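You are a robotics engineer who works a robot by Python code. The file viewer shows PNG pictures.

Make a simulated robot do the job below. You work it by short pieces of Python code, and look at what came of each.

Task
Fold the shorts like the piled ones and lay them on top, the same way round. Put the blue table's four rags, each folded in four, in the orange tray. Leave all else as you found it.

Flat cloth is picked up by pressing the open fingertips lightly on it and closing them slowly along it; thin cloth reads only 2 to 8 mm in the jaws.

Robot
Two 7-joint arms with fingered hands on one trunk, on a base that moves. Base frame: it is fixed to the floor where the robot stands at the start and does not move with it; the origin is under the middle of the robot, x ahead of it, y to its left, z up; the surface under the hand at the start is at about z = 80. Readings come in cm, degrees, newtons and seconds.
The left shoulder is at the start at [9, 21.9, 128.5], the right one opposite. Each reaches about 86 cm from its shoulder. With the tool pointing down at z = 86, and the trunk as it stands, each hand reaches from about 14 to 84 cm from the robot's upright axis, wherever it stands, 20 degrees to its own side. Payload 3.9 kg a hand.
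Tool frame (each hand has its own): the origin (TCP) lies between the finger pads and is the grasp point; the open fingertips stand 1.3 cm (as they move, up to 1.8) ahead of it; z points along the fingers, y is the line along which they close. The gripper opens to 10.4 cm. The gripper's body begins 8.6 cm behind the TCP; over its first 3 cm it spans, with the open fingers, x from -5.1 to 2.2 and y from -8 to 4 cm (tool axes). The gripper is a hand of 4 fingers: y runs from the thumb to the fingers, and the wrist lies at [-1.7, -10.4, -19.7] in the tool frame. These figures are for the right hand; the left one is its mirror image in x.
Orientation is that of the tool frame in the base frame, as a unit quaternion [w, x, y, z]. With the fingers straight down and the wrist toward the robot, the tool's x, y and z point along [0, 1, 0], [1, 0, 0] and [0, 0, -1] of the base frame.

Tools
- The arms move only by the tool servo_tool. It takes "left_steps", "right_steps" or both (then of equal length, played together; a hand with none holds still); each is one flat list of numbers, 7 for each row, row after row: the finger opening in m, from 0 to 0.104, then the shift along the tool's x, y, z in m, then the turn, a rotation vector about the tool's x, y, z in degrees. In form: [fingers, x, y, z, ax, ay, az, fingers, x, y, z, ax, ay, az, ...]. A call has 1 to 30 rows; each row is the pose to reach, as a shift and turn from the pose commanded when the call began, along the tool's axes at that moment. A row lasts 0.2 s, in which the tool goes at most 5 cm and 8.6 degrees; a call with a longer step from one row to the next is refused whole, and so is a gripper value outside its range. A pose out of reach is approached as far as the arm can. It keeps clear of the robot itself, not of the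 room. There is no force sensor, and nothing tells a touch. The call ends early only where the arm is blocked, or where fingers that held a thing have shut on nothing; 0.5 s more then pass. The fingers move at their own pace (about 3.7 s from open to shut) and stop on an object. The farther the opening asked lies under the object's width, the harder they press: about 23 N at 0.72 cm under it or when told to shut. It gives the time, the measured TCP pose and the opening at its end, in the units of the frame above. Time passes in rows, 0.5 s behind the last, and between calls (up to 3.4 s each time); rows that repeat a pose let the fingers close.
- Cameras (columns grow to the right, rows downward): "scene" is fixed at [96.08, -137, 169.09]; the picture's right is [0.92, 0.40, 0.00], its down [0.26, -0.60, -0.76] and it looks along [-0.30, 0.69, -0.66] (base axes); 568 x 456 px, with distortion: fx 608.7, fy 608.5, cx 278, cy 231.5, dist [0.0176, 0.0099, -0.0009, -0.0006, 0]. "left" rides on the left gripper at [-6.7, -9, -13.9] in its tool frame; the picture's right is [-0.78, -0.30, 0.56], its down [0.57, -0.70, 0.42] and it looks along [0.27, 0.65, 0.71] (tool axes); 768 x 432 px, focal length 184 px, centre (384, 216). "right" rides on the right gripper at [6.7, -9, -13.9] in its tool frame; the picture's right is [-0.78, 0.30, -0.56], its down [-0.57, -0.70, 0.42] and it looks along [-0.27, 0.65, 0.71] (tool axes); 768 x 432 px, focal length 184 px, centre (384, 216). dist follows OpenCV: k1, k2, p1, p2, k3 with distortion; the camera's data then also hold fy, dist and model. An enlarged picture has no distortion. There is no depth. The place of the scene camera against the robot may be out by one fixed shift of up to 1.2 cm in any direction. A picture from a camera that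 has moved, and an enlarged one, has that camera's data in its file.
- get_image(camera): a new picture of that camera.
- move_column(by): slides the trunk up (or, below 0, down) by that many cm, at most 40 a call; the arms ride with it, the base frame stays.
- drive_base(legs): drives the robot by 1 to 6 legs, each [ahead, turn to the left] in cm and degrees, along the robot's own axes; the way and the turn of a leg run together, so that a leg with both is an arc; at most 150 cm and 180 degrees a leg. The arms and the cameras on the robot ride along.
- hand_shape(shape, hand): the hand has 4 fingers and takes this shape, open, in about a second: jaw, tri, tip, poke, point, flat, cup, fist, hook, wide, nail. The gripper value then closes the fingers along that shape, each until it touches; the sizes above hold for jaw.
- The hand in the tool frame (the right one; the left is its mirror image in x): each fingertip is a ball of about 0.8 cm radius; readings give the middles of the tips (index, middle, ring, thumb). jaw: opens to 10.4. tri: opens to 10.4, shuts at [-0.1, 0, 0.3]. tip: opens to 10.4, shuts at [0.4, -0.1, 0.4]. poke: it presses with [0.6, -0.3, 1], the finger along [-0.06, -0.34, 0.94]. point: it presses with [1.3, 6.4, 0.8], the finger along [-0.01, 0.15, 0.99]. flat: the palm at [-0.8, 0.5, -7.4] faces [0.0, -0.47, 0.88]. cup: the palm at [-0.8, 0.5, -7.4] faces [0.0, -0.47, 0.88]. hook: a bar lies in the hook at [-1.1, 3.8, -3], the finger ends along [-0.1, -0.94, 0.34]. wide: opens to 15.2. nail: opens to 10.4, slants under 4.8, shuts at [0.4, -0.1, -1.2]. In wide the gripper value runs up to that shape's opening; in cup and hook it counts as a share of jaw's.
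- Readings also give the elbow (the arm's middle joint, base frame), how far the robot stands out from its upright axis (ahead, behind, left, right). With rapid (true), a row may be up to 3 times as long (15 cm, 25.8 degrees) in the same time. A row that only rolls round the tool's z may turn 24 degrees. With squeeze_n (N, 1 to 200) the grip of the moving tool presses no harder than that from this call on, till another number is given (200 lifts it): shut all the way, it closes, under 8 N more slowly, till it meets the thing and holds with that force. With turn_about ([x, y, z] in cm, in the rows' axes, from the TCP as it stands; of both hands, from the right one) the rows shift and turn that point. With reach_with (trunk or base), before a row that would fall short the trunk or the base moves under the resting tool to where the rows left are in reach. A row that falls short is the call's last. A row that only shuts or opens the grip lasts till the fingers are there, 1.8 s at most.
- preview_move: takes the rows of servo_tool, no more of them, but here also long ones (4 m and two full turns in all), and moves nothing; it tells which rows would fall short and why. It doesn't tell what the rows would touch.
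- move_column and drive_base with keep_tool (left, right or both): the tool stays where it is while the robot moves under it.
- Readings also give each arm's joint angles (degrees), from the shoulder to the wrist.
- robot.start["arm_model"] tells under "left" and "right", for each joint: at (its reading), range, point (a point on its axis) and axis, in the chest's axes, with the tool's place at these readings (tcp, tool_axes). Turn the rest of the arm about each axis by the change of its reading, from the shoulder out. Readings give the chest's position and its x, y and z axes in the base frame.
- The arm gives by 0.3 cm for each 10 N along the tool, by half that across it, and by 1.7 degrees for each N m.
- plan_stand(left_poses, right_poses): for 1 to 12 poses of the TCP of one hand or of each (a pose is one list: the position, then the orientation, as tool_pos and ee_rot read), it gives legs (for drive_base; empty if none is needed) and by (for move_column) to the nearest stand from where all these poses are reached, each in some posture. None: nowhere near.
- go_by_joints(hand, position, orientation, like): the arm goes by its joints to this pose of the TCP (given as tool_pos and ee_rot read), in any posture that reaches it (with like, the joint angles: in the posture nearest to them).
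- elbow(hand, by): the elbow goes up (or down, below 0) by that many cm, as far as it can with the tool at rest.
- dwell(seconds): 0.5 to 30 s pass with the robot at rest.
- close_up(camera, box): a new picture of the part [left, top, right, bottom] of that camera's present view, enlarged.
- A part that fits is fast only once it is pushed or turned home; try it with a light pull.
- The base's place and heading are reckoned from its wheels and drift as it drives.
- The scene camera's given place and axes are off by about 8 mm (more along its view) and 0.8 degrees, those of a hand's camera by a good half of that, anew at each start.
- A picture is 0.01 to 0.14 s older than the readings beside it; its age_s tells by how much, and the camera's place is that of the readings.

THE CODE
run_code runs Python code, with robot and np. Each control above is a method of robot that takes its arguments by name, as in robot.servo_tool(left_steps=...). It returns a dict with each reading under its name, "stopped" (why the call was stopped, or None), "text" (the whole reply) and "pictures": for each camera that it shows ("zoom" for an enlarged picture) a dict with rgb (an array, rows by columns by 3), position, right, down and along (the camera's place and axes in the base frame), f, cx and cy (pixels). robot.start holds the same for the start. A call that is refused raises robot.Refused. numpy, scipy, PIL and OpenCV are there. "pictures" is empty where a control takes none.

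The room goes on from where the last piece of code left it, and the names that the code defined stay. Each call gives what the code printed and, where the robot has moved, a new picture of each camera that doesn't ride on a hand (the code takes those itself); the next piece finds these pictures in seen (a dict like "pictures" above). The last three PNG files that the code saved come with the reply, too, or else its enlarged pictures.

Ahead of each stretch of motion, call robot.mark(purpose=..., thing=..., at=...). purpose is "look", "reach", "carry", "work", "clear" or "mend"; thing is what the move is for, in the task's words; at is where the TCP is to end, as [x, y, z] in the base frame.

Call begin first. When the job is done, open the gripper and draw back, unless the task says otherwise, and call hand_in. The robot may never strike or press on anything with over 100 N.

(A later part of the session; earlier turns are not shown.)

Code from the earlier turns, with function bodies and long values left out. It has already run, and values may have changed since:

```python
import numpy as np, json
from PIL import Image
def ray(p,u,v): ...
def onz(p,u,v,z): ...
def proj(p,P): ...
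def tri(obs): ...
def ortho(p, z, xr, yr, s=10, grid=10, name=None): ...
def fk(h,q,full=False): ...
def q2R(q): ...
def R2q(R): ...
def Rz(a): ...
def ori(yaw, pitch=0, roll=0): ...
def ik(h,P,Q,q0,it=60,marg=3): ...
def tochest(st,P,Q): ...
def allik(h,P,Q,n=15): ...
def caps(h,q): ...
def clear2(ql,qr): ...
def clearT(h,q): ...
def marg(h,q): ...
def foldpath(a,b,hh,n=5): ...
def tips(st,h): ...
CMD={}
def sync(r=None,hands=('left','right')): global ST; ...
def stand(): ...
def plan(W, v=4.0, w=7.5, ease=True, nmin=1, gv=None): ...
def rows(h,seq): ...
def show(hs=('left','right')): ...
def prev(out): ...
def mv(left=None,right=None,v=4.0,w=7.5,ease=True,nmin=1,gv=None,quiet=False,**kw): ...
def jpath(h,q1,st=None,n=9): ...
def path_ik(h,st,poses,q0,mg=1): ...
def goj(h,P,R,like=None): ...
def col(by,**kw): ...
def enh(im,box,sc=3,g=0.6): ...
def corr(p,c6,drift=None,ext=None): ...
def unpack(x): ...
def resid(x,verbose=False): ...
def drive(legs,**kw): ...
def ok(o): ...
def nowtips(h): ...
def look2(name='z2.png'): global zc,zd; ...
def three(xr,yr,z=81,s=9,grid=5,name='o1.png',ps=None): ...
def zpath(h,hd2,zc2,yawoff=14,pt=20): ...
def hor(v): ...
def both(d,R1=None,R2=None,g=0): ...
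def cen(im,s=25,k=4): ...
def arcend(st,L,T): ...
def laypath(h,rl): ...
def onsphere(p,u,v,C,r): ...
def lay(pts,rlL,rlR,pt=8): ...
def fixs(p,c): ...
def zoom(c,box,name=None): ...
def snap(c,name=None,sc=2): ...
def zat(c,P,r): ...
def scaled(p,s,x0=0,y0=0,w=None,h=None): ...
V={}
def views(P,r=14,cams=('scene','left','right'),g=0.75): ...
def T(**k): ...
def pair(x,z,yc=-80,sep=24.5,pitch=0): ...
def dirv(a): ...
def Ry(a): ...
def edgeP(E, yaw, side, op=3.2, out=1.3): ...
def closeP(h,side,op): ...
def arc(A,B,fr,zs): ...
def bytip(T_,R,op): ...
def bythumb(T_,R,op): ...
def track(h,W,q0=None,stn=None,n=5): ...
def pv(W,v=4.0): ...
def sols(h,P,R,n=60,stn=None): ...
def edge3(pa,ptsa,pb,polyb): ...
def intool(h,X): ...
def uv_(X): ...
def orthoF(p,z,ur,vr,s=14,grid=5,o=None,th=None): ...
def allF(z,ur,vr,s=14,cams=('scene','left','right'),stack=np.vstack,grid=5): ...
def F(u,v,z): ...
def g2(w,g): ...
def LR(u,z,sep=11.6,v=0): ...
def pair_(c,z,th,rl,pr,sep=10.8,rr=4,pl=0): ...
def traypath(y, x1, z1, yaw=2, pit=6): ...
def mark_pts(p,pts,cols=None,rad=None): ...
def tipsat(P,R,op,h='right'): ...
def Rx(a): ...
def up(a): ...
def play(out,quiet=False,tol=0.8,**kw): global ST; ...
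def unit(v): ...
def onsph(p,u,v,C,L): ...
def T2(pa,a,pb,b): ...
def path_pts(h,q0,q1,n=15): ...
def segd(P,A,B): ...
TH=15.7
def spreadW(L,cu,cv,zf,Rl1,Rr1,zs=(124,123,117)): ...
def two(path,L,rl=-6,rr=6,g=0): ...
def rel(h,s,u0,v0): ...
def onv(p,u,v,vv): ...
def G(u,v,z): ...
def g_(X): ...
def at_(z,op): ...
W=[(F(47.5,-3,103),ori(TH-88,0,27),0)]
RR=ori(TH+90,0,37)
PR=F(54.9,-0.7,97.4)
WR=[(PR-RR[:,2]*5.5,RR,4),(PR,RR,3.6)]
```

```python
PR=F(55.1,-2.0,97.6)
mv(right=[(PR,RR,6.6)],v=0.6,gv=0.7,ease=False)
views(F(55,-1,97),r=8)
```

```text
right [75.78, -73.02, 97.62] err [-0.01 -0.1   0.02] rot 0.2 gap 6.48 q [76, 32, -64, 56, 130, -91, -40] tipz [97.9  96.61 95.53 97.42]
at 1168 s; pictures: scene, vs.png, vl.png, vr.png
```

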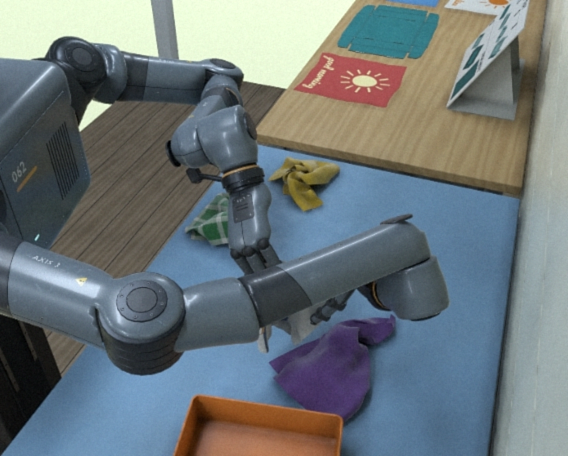

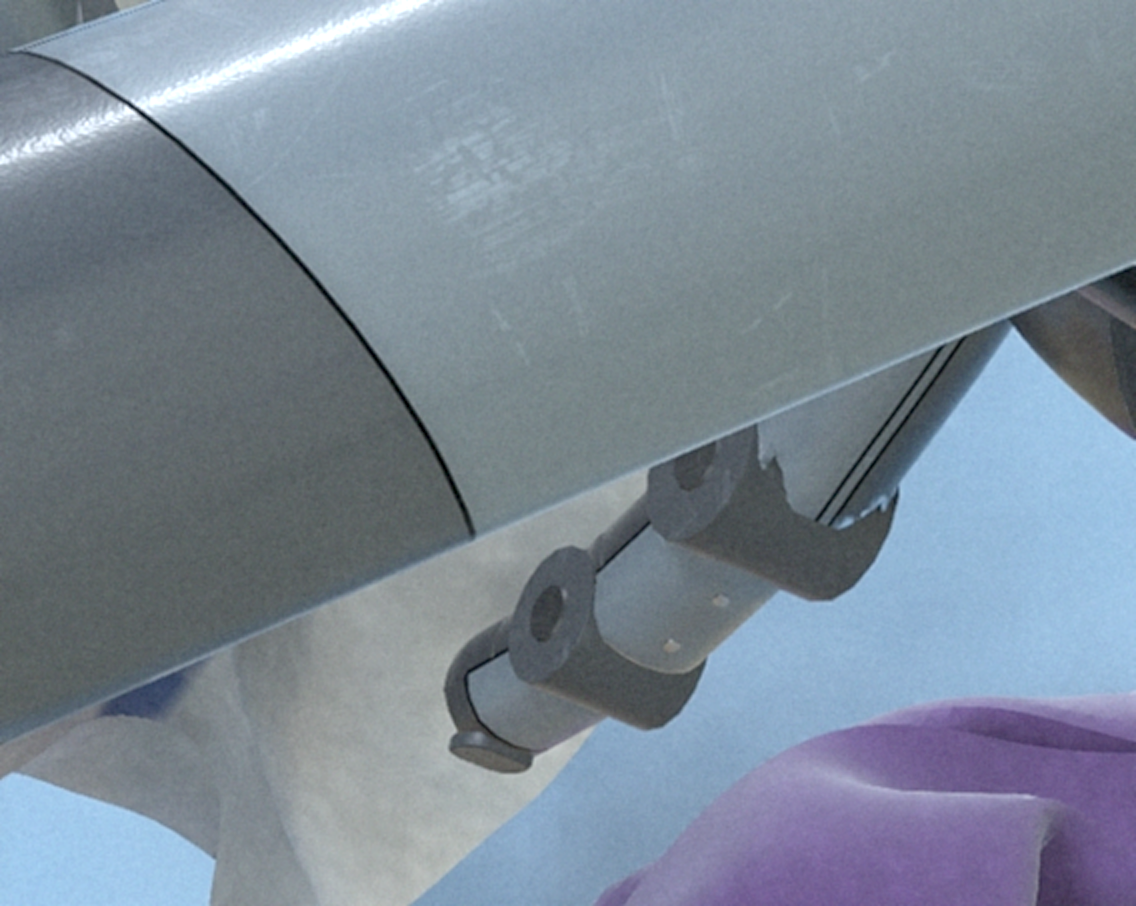

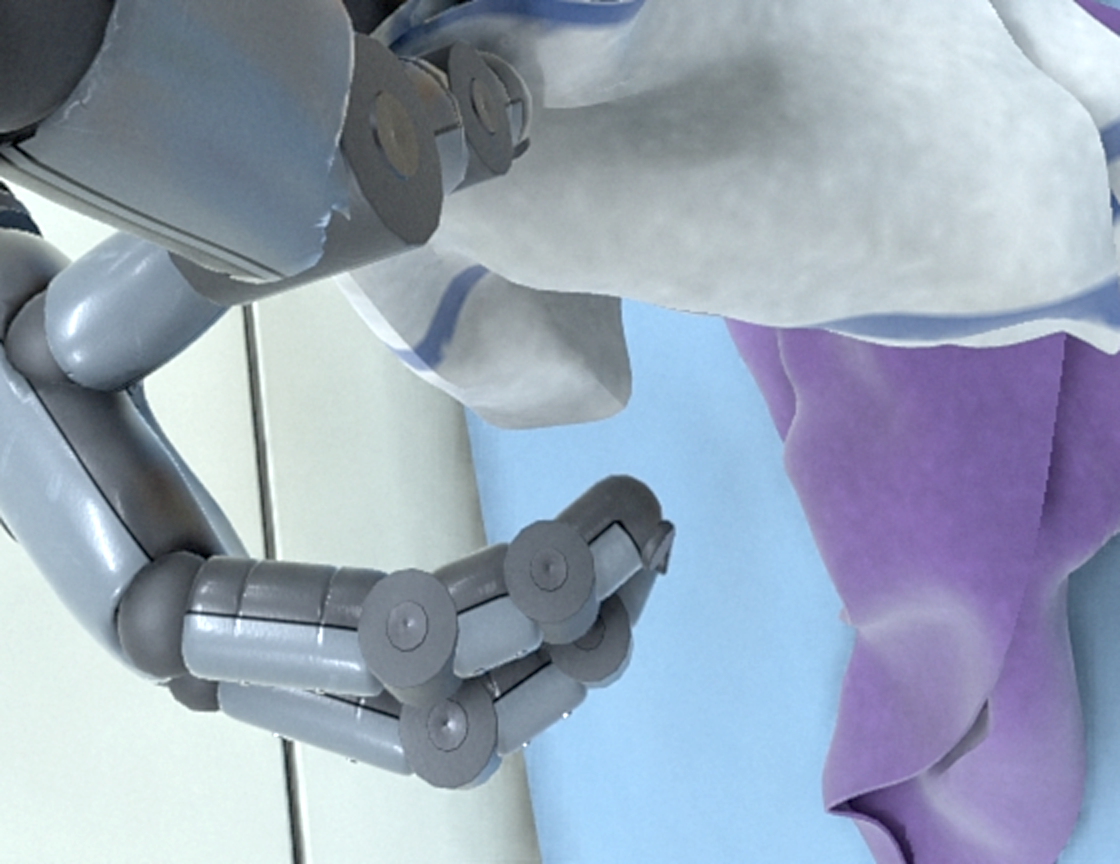

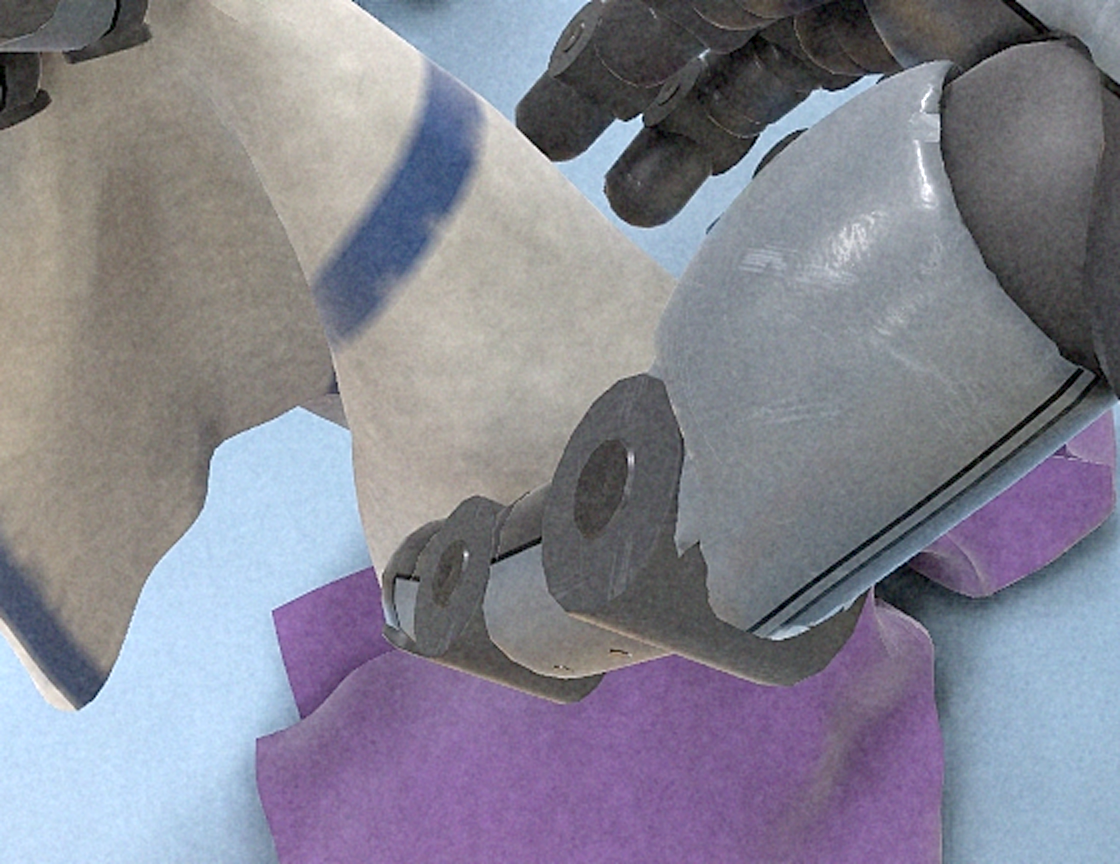

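```python
PR=F(55.4,-1.8,97.9)
robot.mark(purpose='work',thing='white rag',at=list(PR))
mv(right=[(PR,RR,3),(None,None,0),(None,None,0)],v=0.25,gv=0.5,ease=False)
print(np.linalg.norm(CMD['left'][0]-CMD['right'][0]))
views(F(54,-1,97),r=9,cams=('left','right'))
```

```text
right [75.97, -72.72, 97.89] err [-0.05 -0.08 -0.01] rot 0.2 gap 1.16 q [76, 31, -64, 55, 130, -91, -40] tipz [98.14 96.97 96.14 97.85]
9.479451460923238
at 1172 s; pictures: scene, vl.png, vr.png
```

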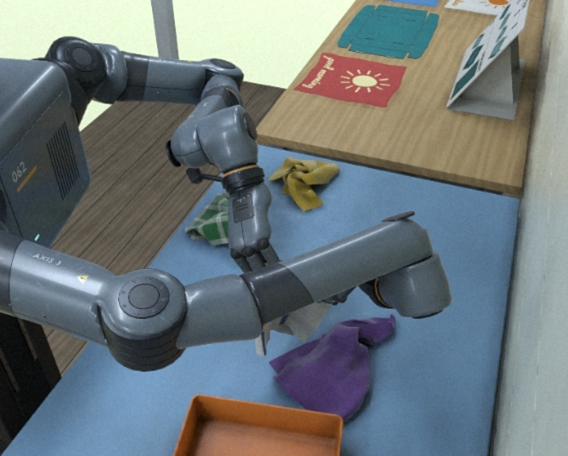

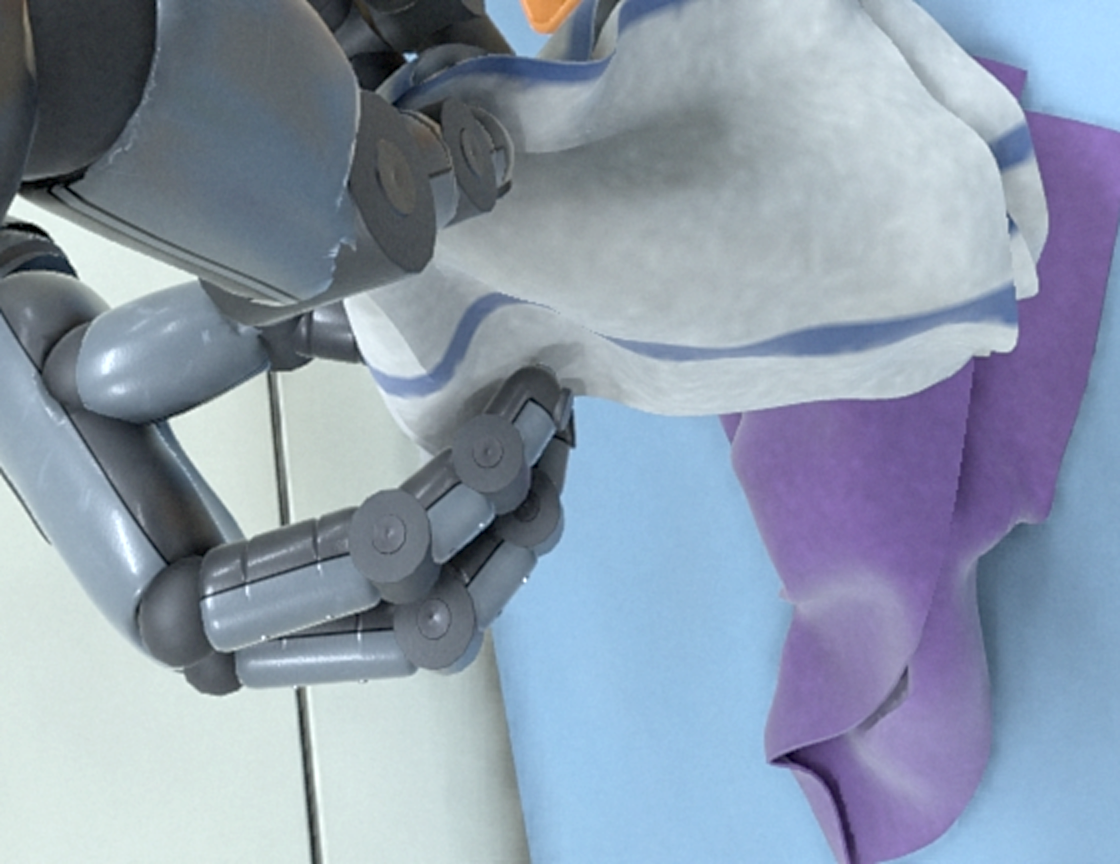

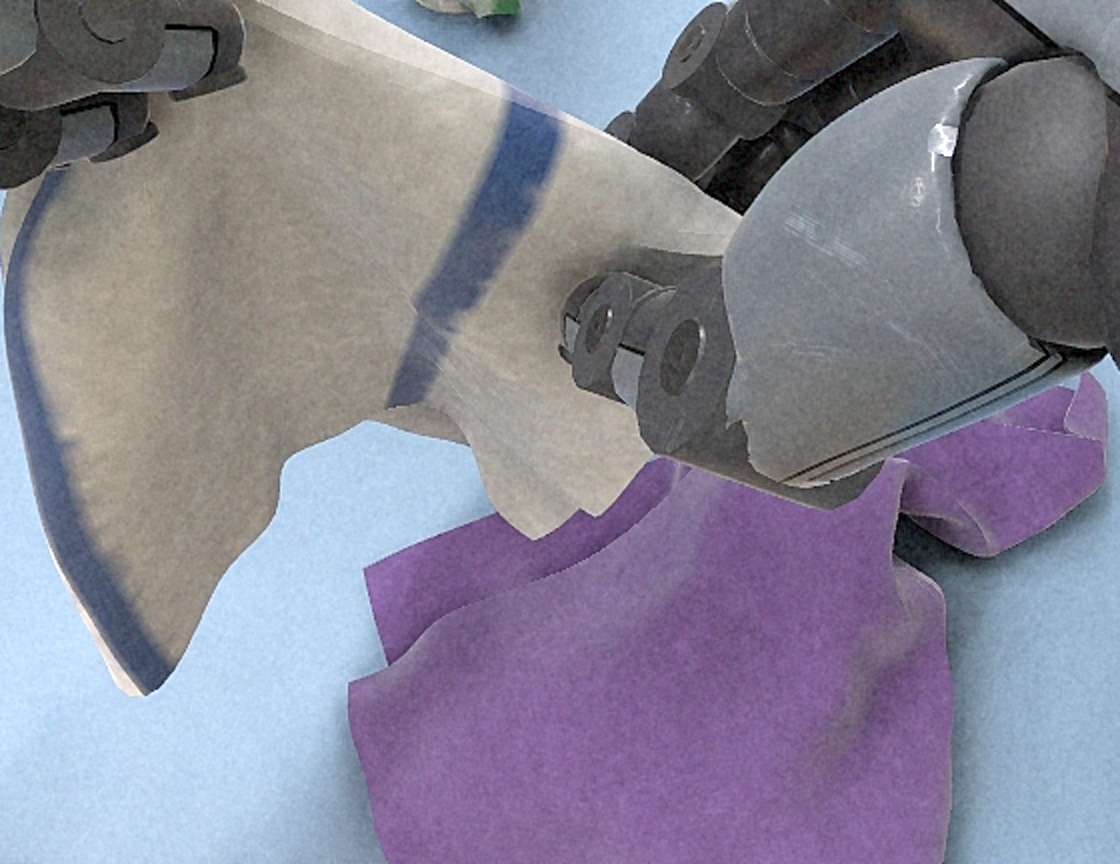

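```python
WL=[(F(47.3,-4,103),ori(TH-89,0,22),0),(F(47,-6,103),ori(TH-90,0,18),0)]
WR=[(F(56.6,-3.4,100.3),ori(TH+90,0,18),0),(F(57.0,-6,103),ori(TH+90,0,-2),0)]
mv(left=WL,right=WR,v=1.5,w=5)
views(F(52,-6,96),r=12)
```

```text
left [68.96, -78.97, 103.07] err [-0.11 -0.01  0.07] rot 0.4 gap 0.48 q [57, 45, -53, 128, 65, -67, -8] tipz [102.43 103.07 103.92 103.03]
right [78.7, -76.41, 103.0] err [ 0.   -0.16  0.  ] rot 0.2 gap 0.68 q [77, 60, -66, 100, 114, -61, -40] tipz [102.41 102.65 103.13 102.99]
at 1176 s; pictures: scene, vs.png, vl.png, vr.png
```

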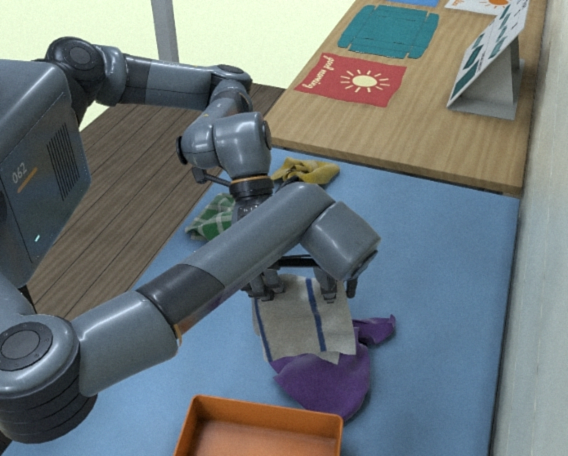

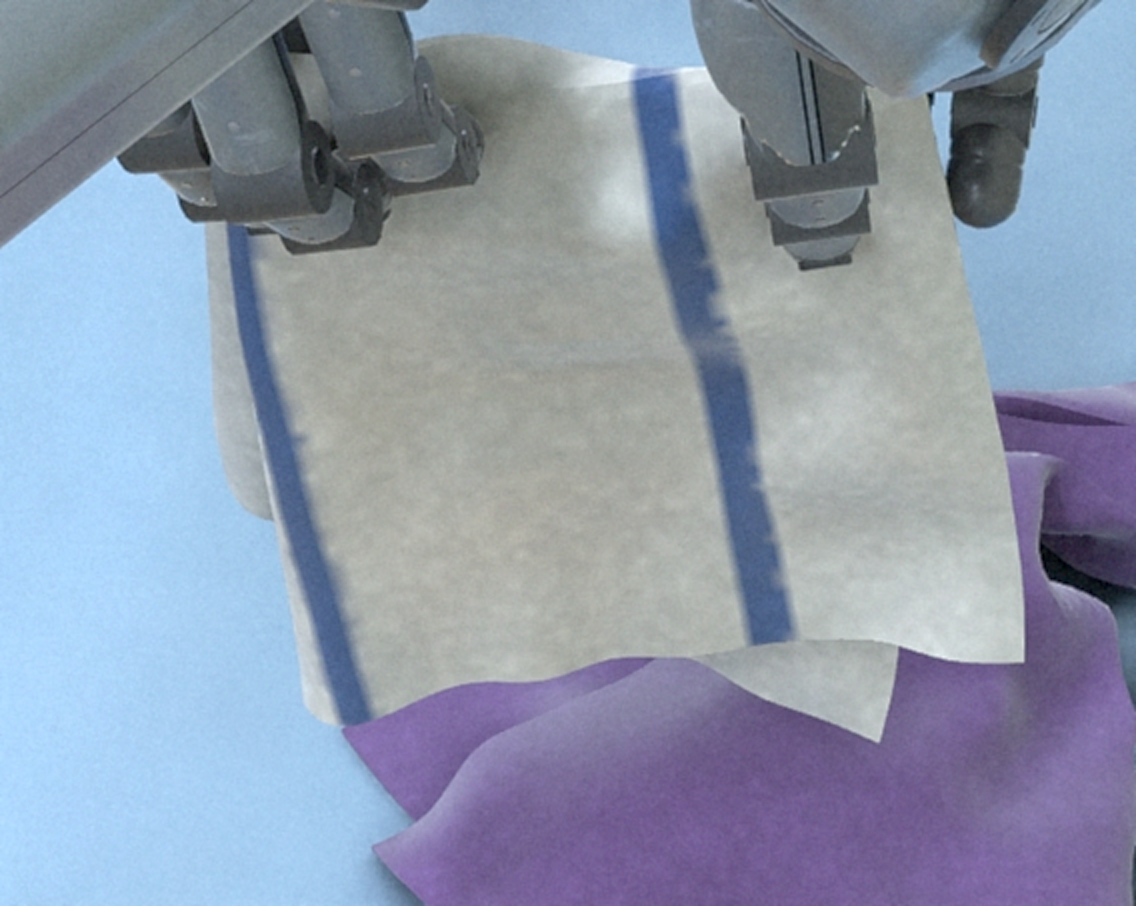

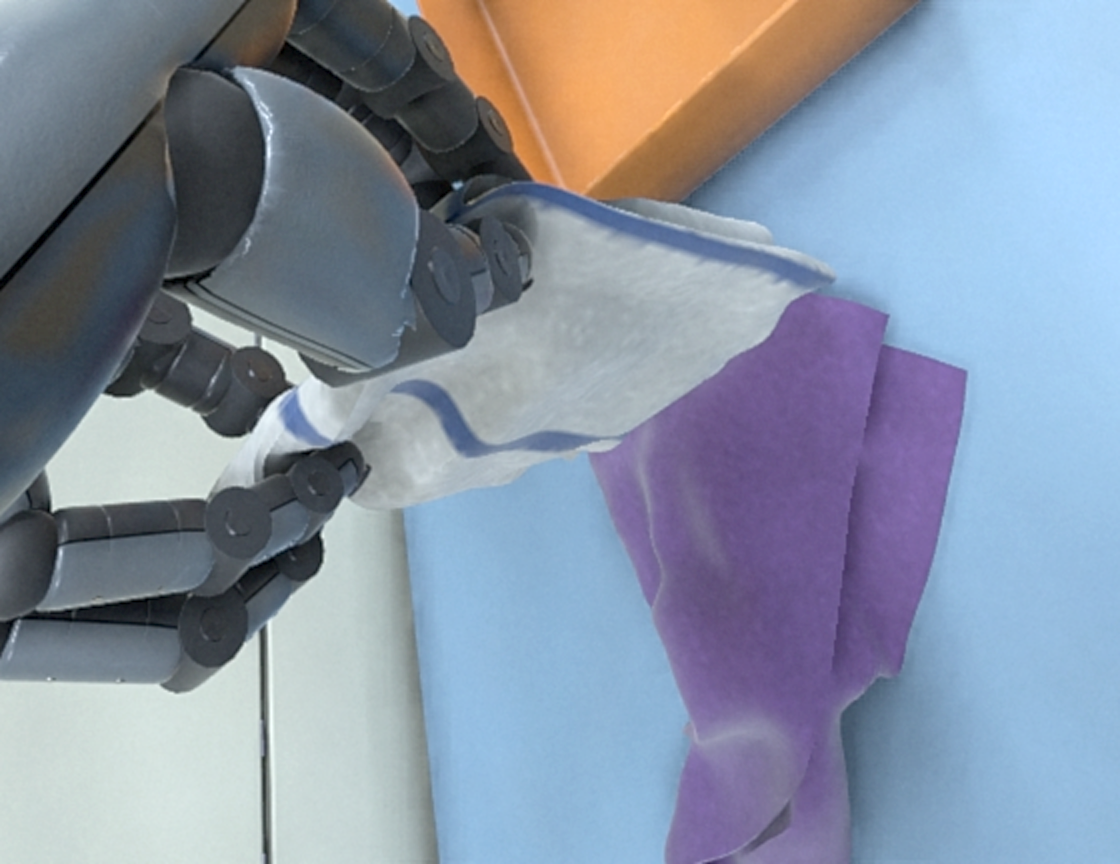

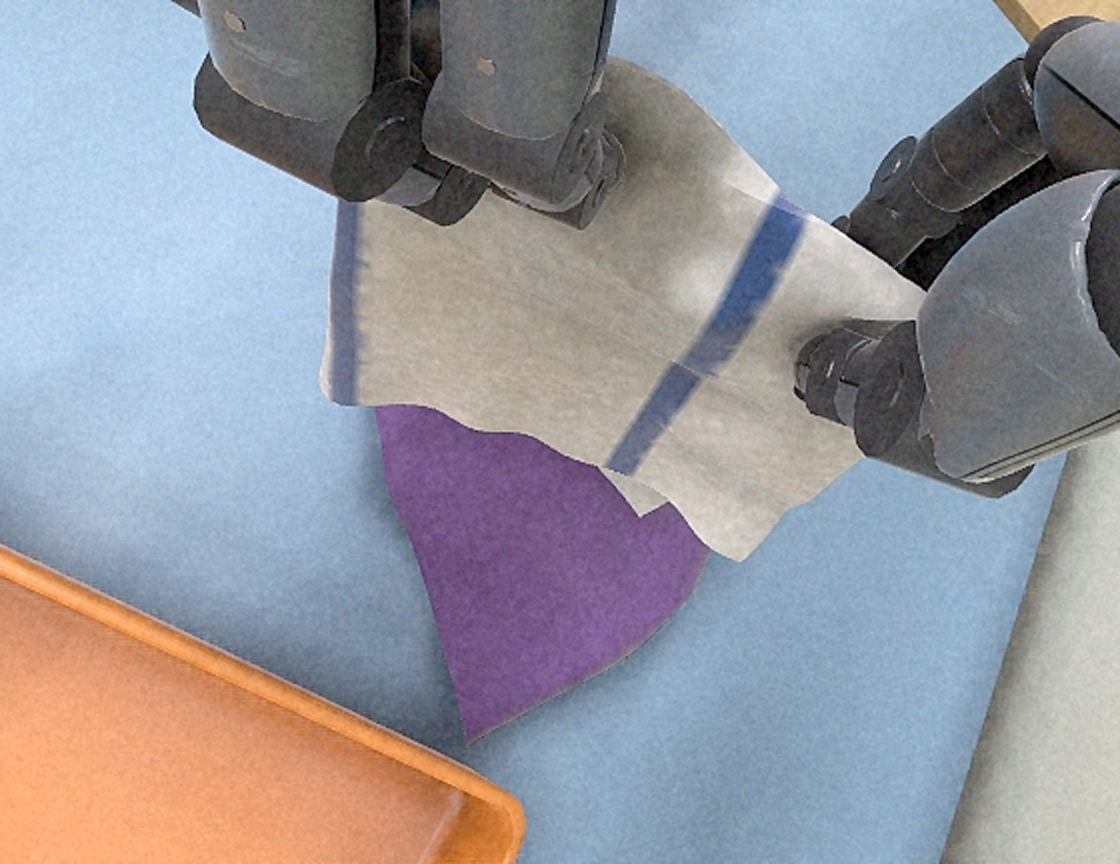

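```python
c1=T(s=(1024,662),r=(740,561)); c2=T(s=(880,742),r=(641,517)); cb=T(s=(335,724),r=(335,402)); cb2=T(s=(240,508),l=(832,278))
for X in (c1,c2,cb,cb2): print(uv_(X))
print(np.linalg.norm(c1-c2))
z1=zat('left',F(57,-6,95),8); Image.fromarray(scaled(z1,2)['rgb']).save('a.png'); V['l2']=scaled(z1,2)
```

```text
[ 83.6 -76.7  92.2] [0.05 0.05]
[ 80.9 -76.7  88.1] [0.08 0.08]
[ 70.6 -81.4  89. ] [0.2 0.2]
[ 66.9 -78.4  90.9] [0.03 0.03]
[61.6 -7.7 92.2]
[59.  -7.  88.1]
[47.8 -8.7 89. ]
[45.1 -4.8 90.9]
4.904172863095265
at 1179 s; pictures: a.png
```

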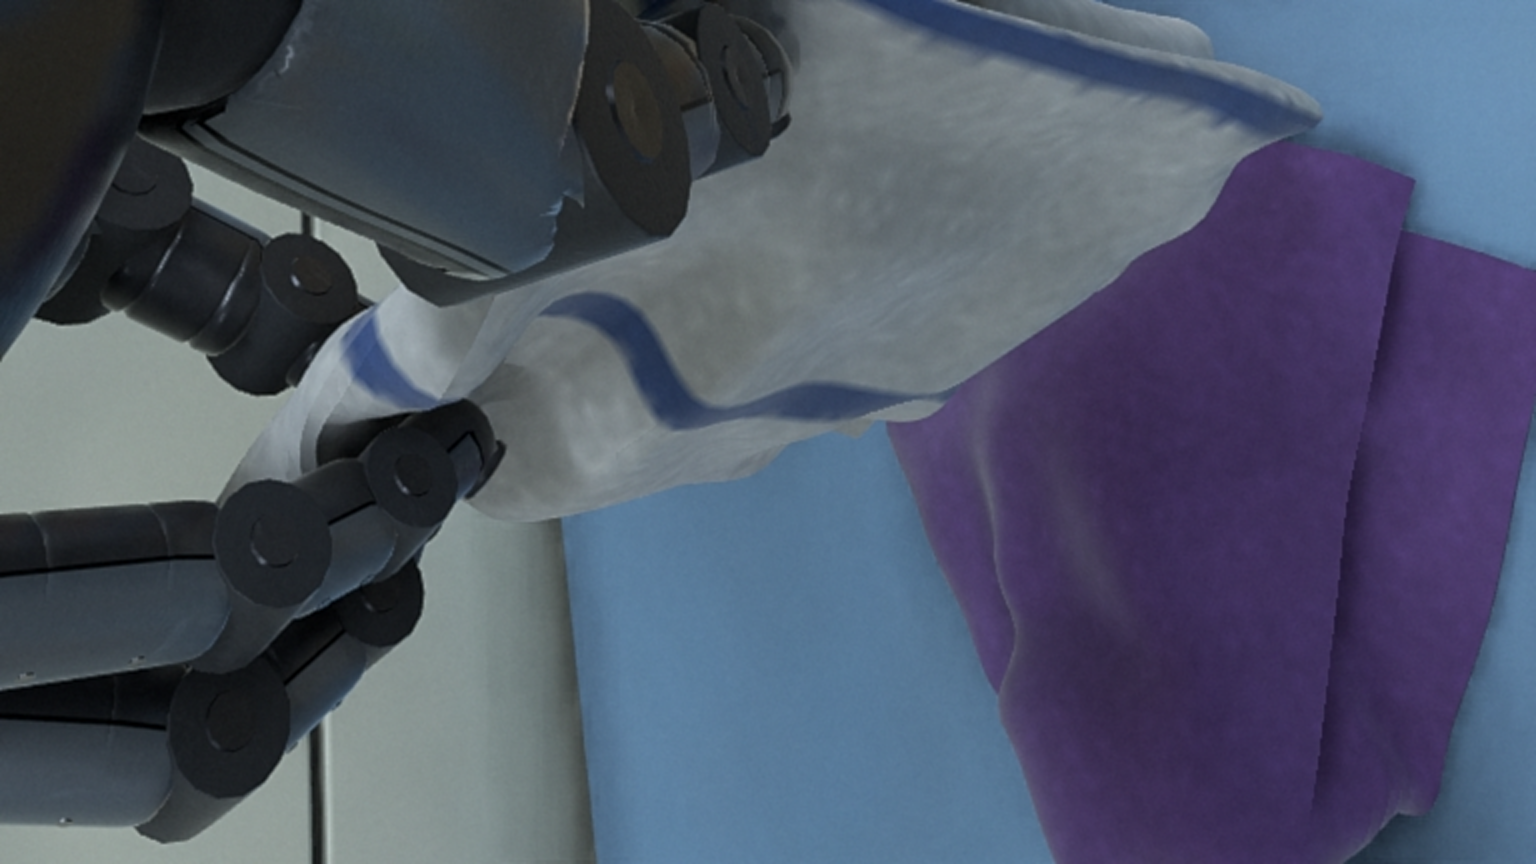

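```python
def tilt(a,u,z,v=-6,L=10.0,rl0=22,rr0=-3):
    pl=F(u,v,z); pr=F(u+L*np.cos(np.radians(a)),v,z-L*np.sin(np.radians(a)))
    return (pl,ori(TH-90,0,rl0-a),0),(pr,ori(TH+90,0,rr0+a*0.88),0)
Ws=[tilt(20,45.5,104.5),tilt(40,44,106),tilt(60,43,107)]
WL=[w[0] for w in Ws]; WR=[w[1] for w in Ws]
track('left',WL); track('right',WR); r=pv({'left':WL,'right':WR})
```

```text
left [ 68. -79. 104.] [ 65  46 -52 121  87 -68  -8] 0.0
left [ 66. -80. 106.] [ 68  43 -50 109 108 -75  -9] 0.0
left [ 65. -80. 107.] [ 66  36 -45  96 120 -85  -6] 0.0
right [ 77. -77. 101.] [ 67  50 -53  90 115 -79 -36] 0.0
right [ 74. -78. 100.] [ 64  44 -50  81 120 -90 -31] 0.0
right [ 70. -79.  98.] [ 60  39 -49  75 127 -98 -25] 0.0
every row is in reach
left fingertips at the last pose, as now bent (base frame): [[64.6, -81.2, 107.2], [66.1, -80.9, 106.1], [67.5, -79.9, 105.1], [64.9, -79.5, 107.0]]
right fingertips at the last pose, as now bent (base frame): [[68.8, -77.8, 98.7], [70.0, -77.3, 97.3], [71.7, -77.6, 96.1], [70.1, -79.2, 98.4]]
at 1183 s; pictures: scene
```

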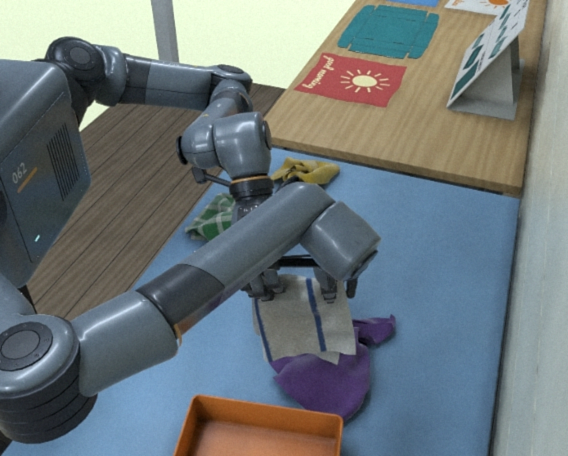

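```python
robot.mark(purpose='mend',thing='white rag',at=list(WR[-1][0]))
mv(left=WL,right=WR,v=2,w=5.5)
mv(right=[(None,None,5.0)],gv=0.6,ease=False)
views(F(45,-6,99),r=12)
```

```text
left [65.19, -80.05, 107.03] err [-0.03 -0.01  0.03] rot 0.2 gap 0.48 q [62, 33, -41, 96, 116, -88, -5] tipz [107.2  106.08 105.09 106.92]
right [70.11, -78.86, 98.35] err [ 0.08 -0.17  0.01] rot 0.2 gap 0.64 q [70, 44, -66, 73, 140, -92, -32] tipz [98.6  97.23 96.05 98.43]
right [70.1, -78.83, 98.38] err [ 0.07 -0.14  0.04] rot 0.2 gap 4.8 q [70, 44, -66, 73, 140, -92, -32] tipz [98.97 97.29 95.99 98.17]
at 1191 s; pictures: scene, vs.png, vl.png, vr.png
```

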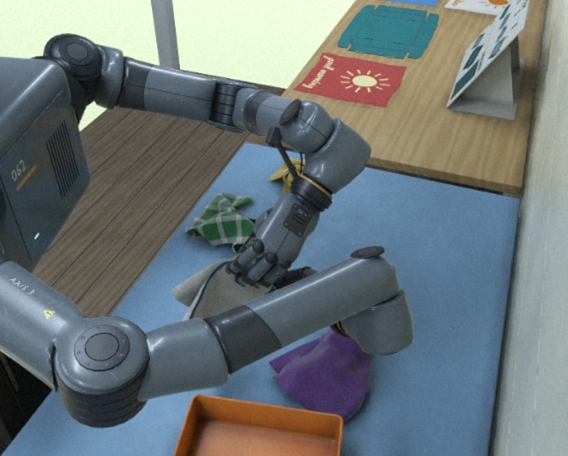

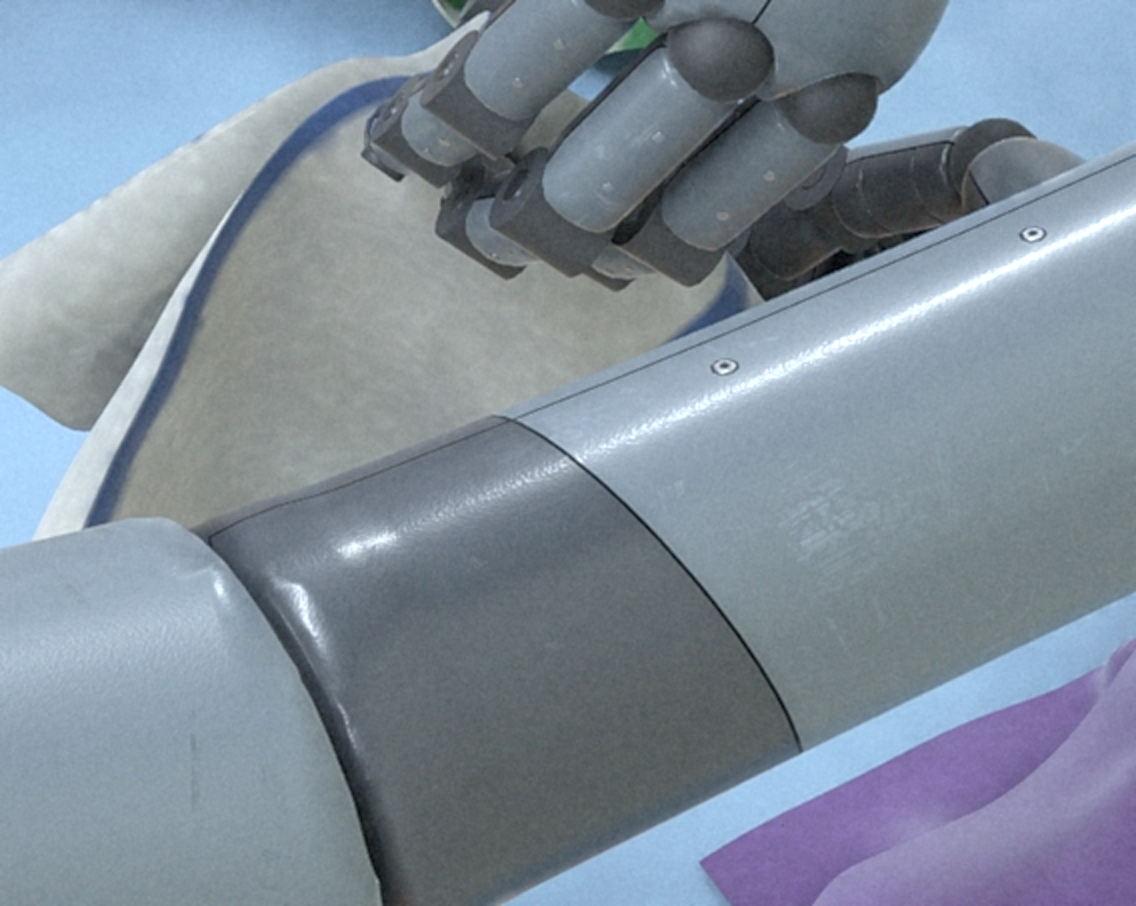

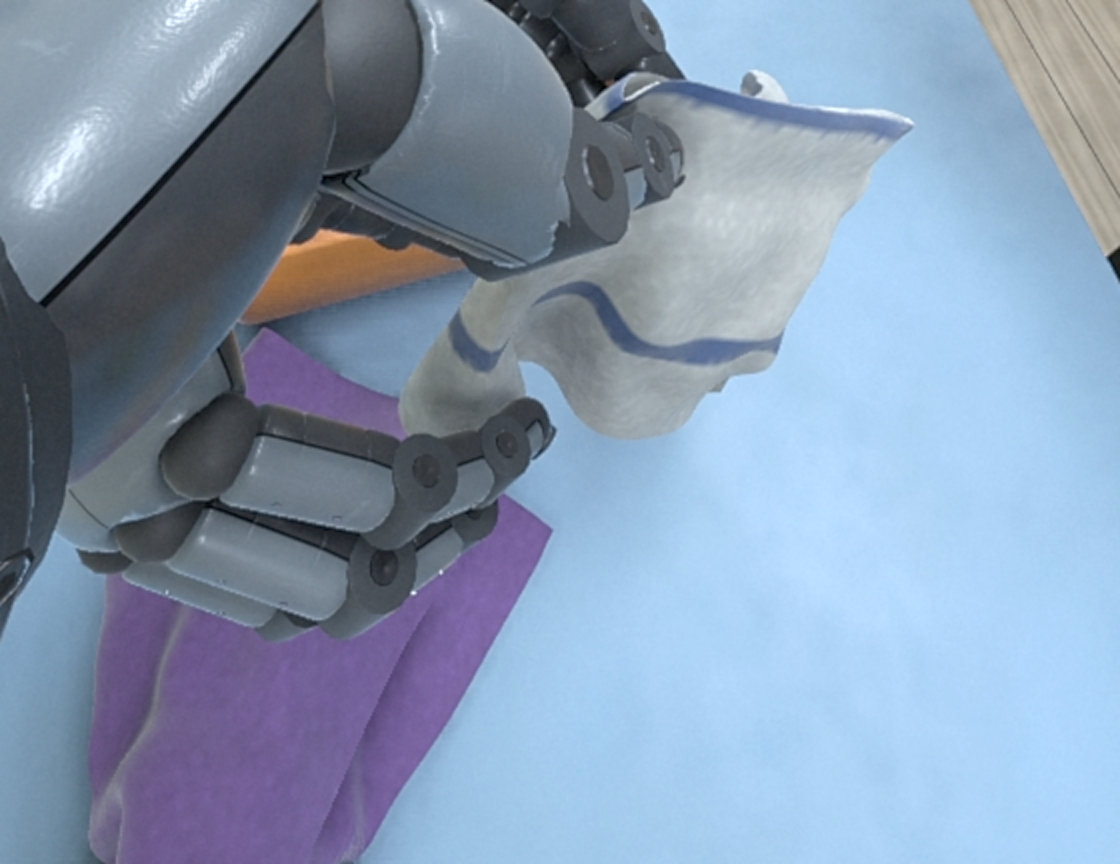

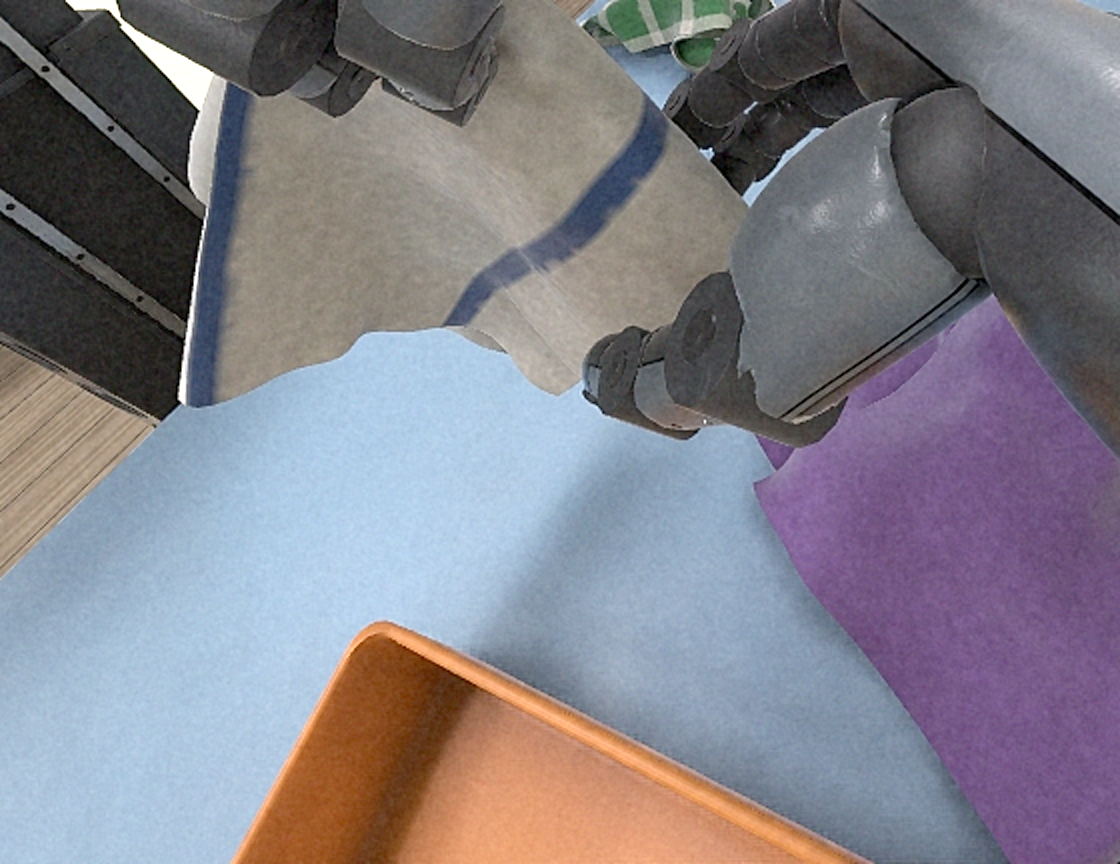

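```python
z1=zat('left',F(44,-6,93),7); z2=zat('right',F(42,-6,91),7)
im=np.vstack([z1['rgb'],z2['rgb']]).astype(float); Image.fromarray((255*(im/im.max())**0.7).astype(np.uint8)).resize((1152,1296)).save('a.png')
ps=zat('scene',F(42,-6,92),14); Image.fromarray(scaled(ps,2)['rgb']).save('b.png')
```

```text
at 1191 s; pictures: a.png, b.png
```

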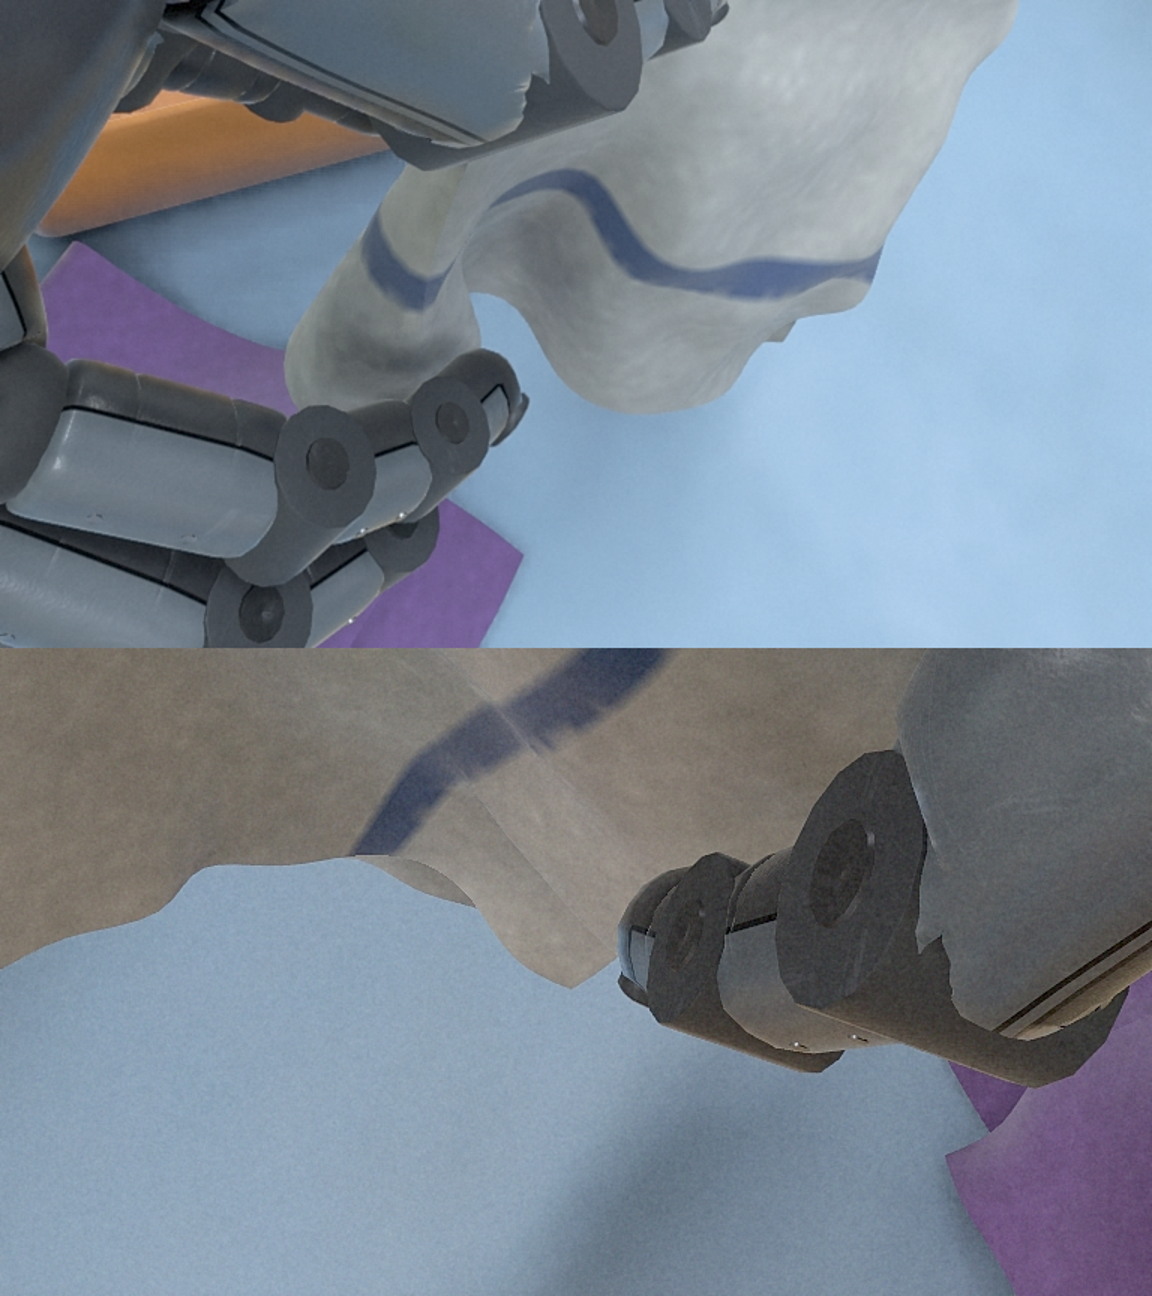

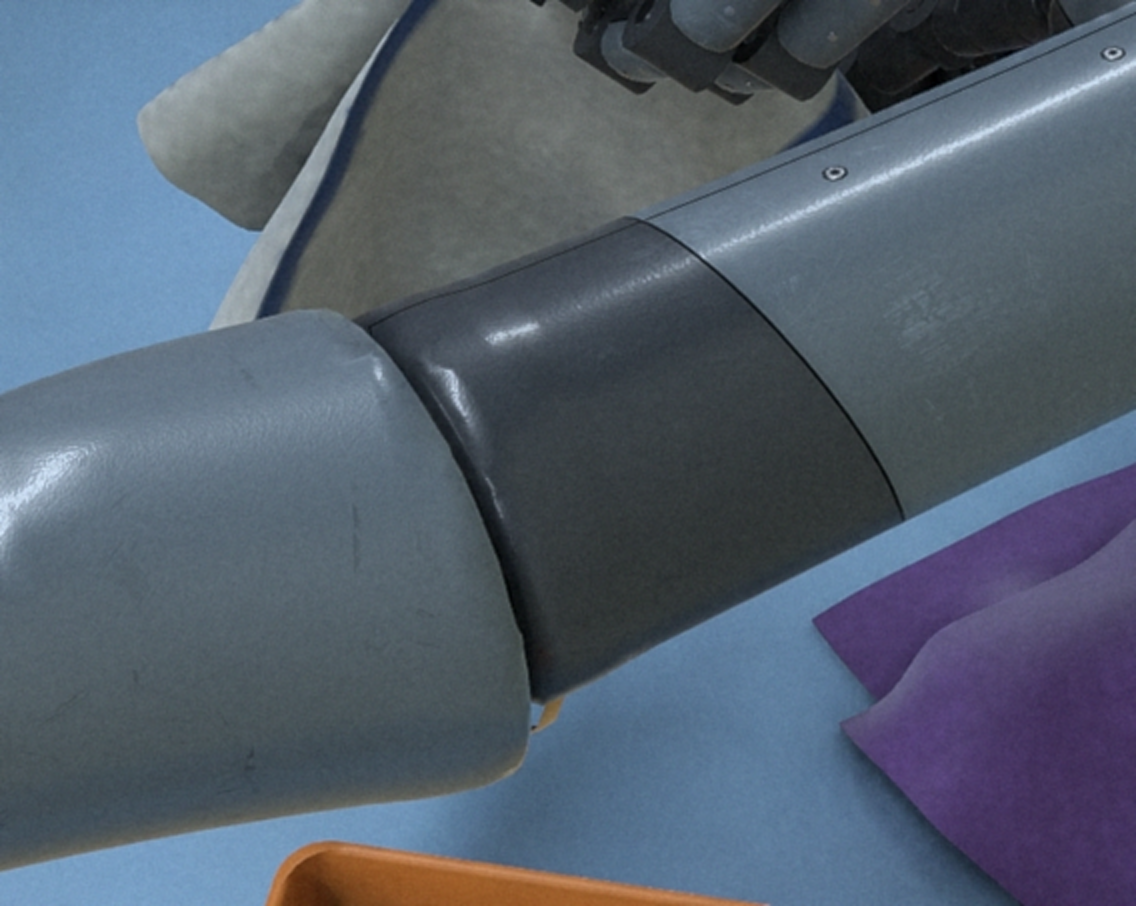

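```python
P0,R0,_=CMD['right']
mv(right=[(P0+R0[:,2]*0.0,R0,0),(None,None,0)],v=0.25,gv=0.5,ease=False)
Ws=[tilt(40,44,106),tilt(20,45.5,104.5),tilt(0,47,103,rl0=19,rr0=-2)]
mv(left=[w[0] for w in Ws],right=[w[1] for w in Ws],v=2,w=6)
views(F(52,-6,96),r=12)
```

```text
right [70.1, -78.83, 98.39] err [ 0.07 -0.14  0.05] rot 0.2 gap 0.92 q [70, 44, -66, 73, 140, -92, -32] tipz [98.81 97.31 96.15 98.47]
left [68.99, -78.95, 103.02] err [-0.08  0.01  0.02] rot 0.1 gap 0.48 q [57, 45, -54, 129, 63, -66, -7] tipz [102.36 103.04 103.93 102.98]
right [78.74, -76.36, 102.98] err [ 0.04 -0.11 -0.02] rot 0.3 gap 0.92 q [76, 60, -65, 100, 114, -62, -40] tipz [102.6  102.61 103.15 102.98]
at 1199 s; pictures: scene, vs.png, vl.png, vr.png
```

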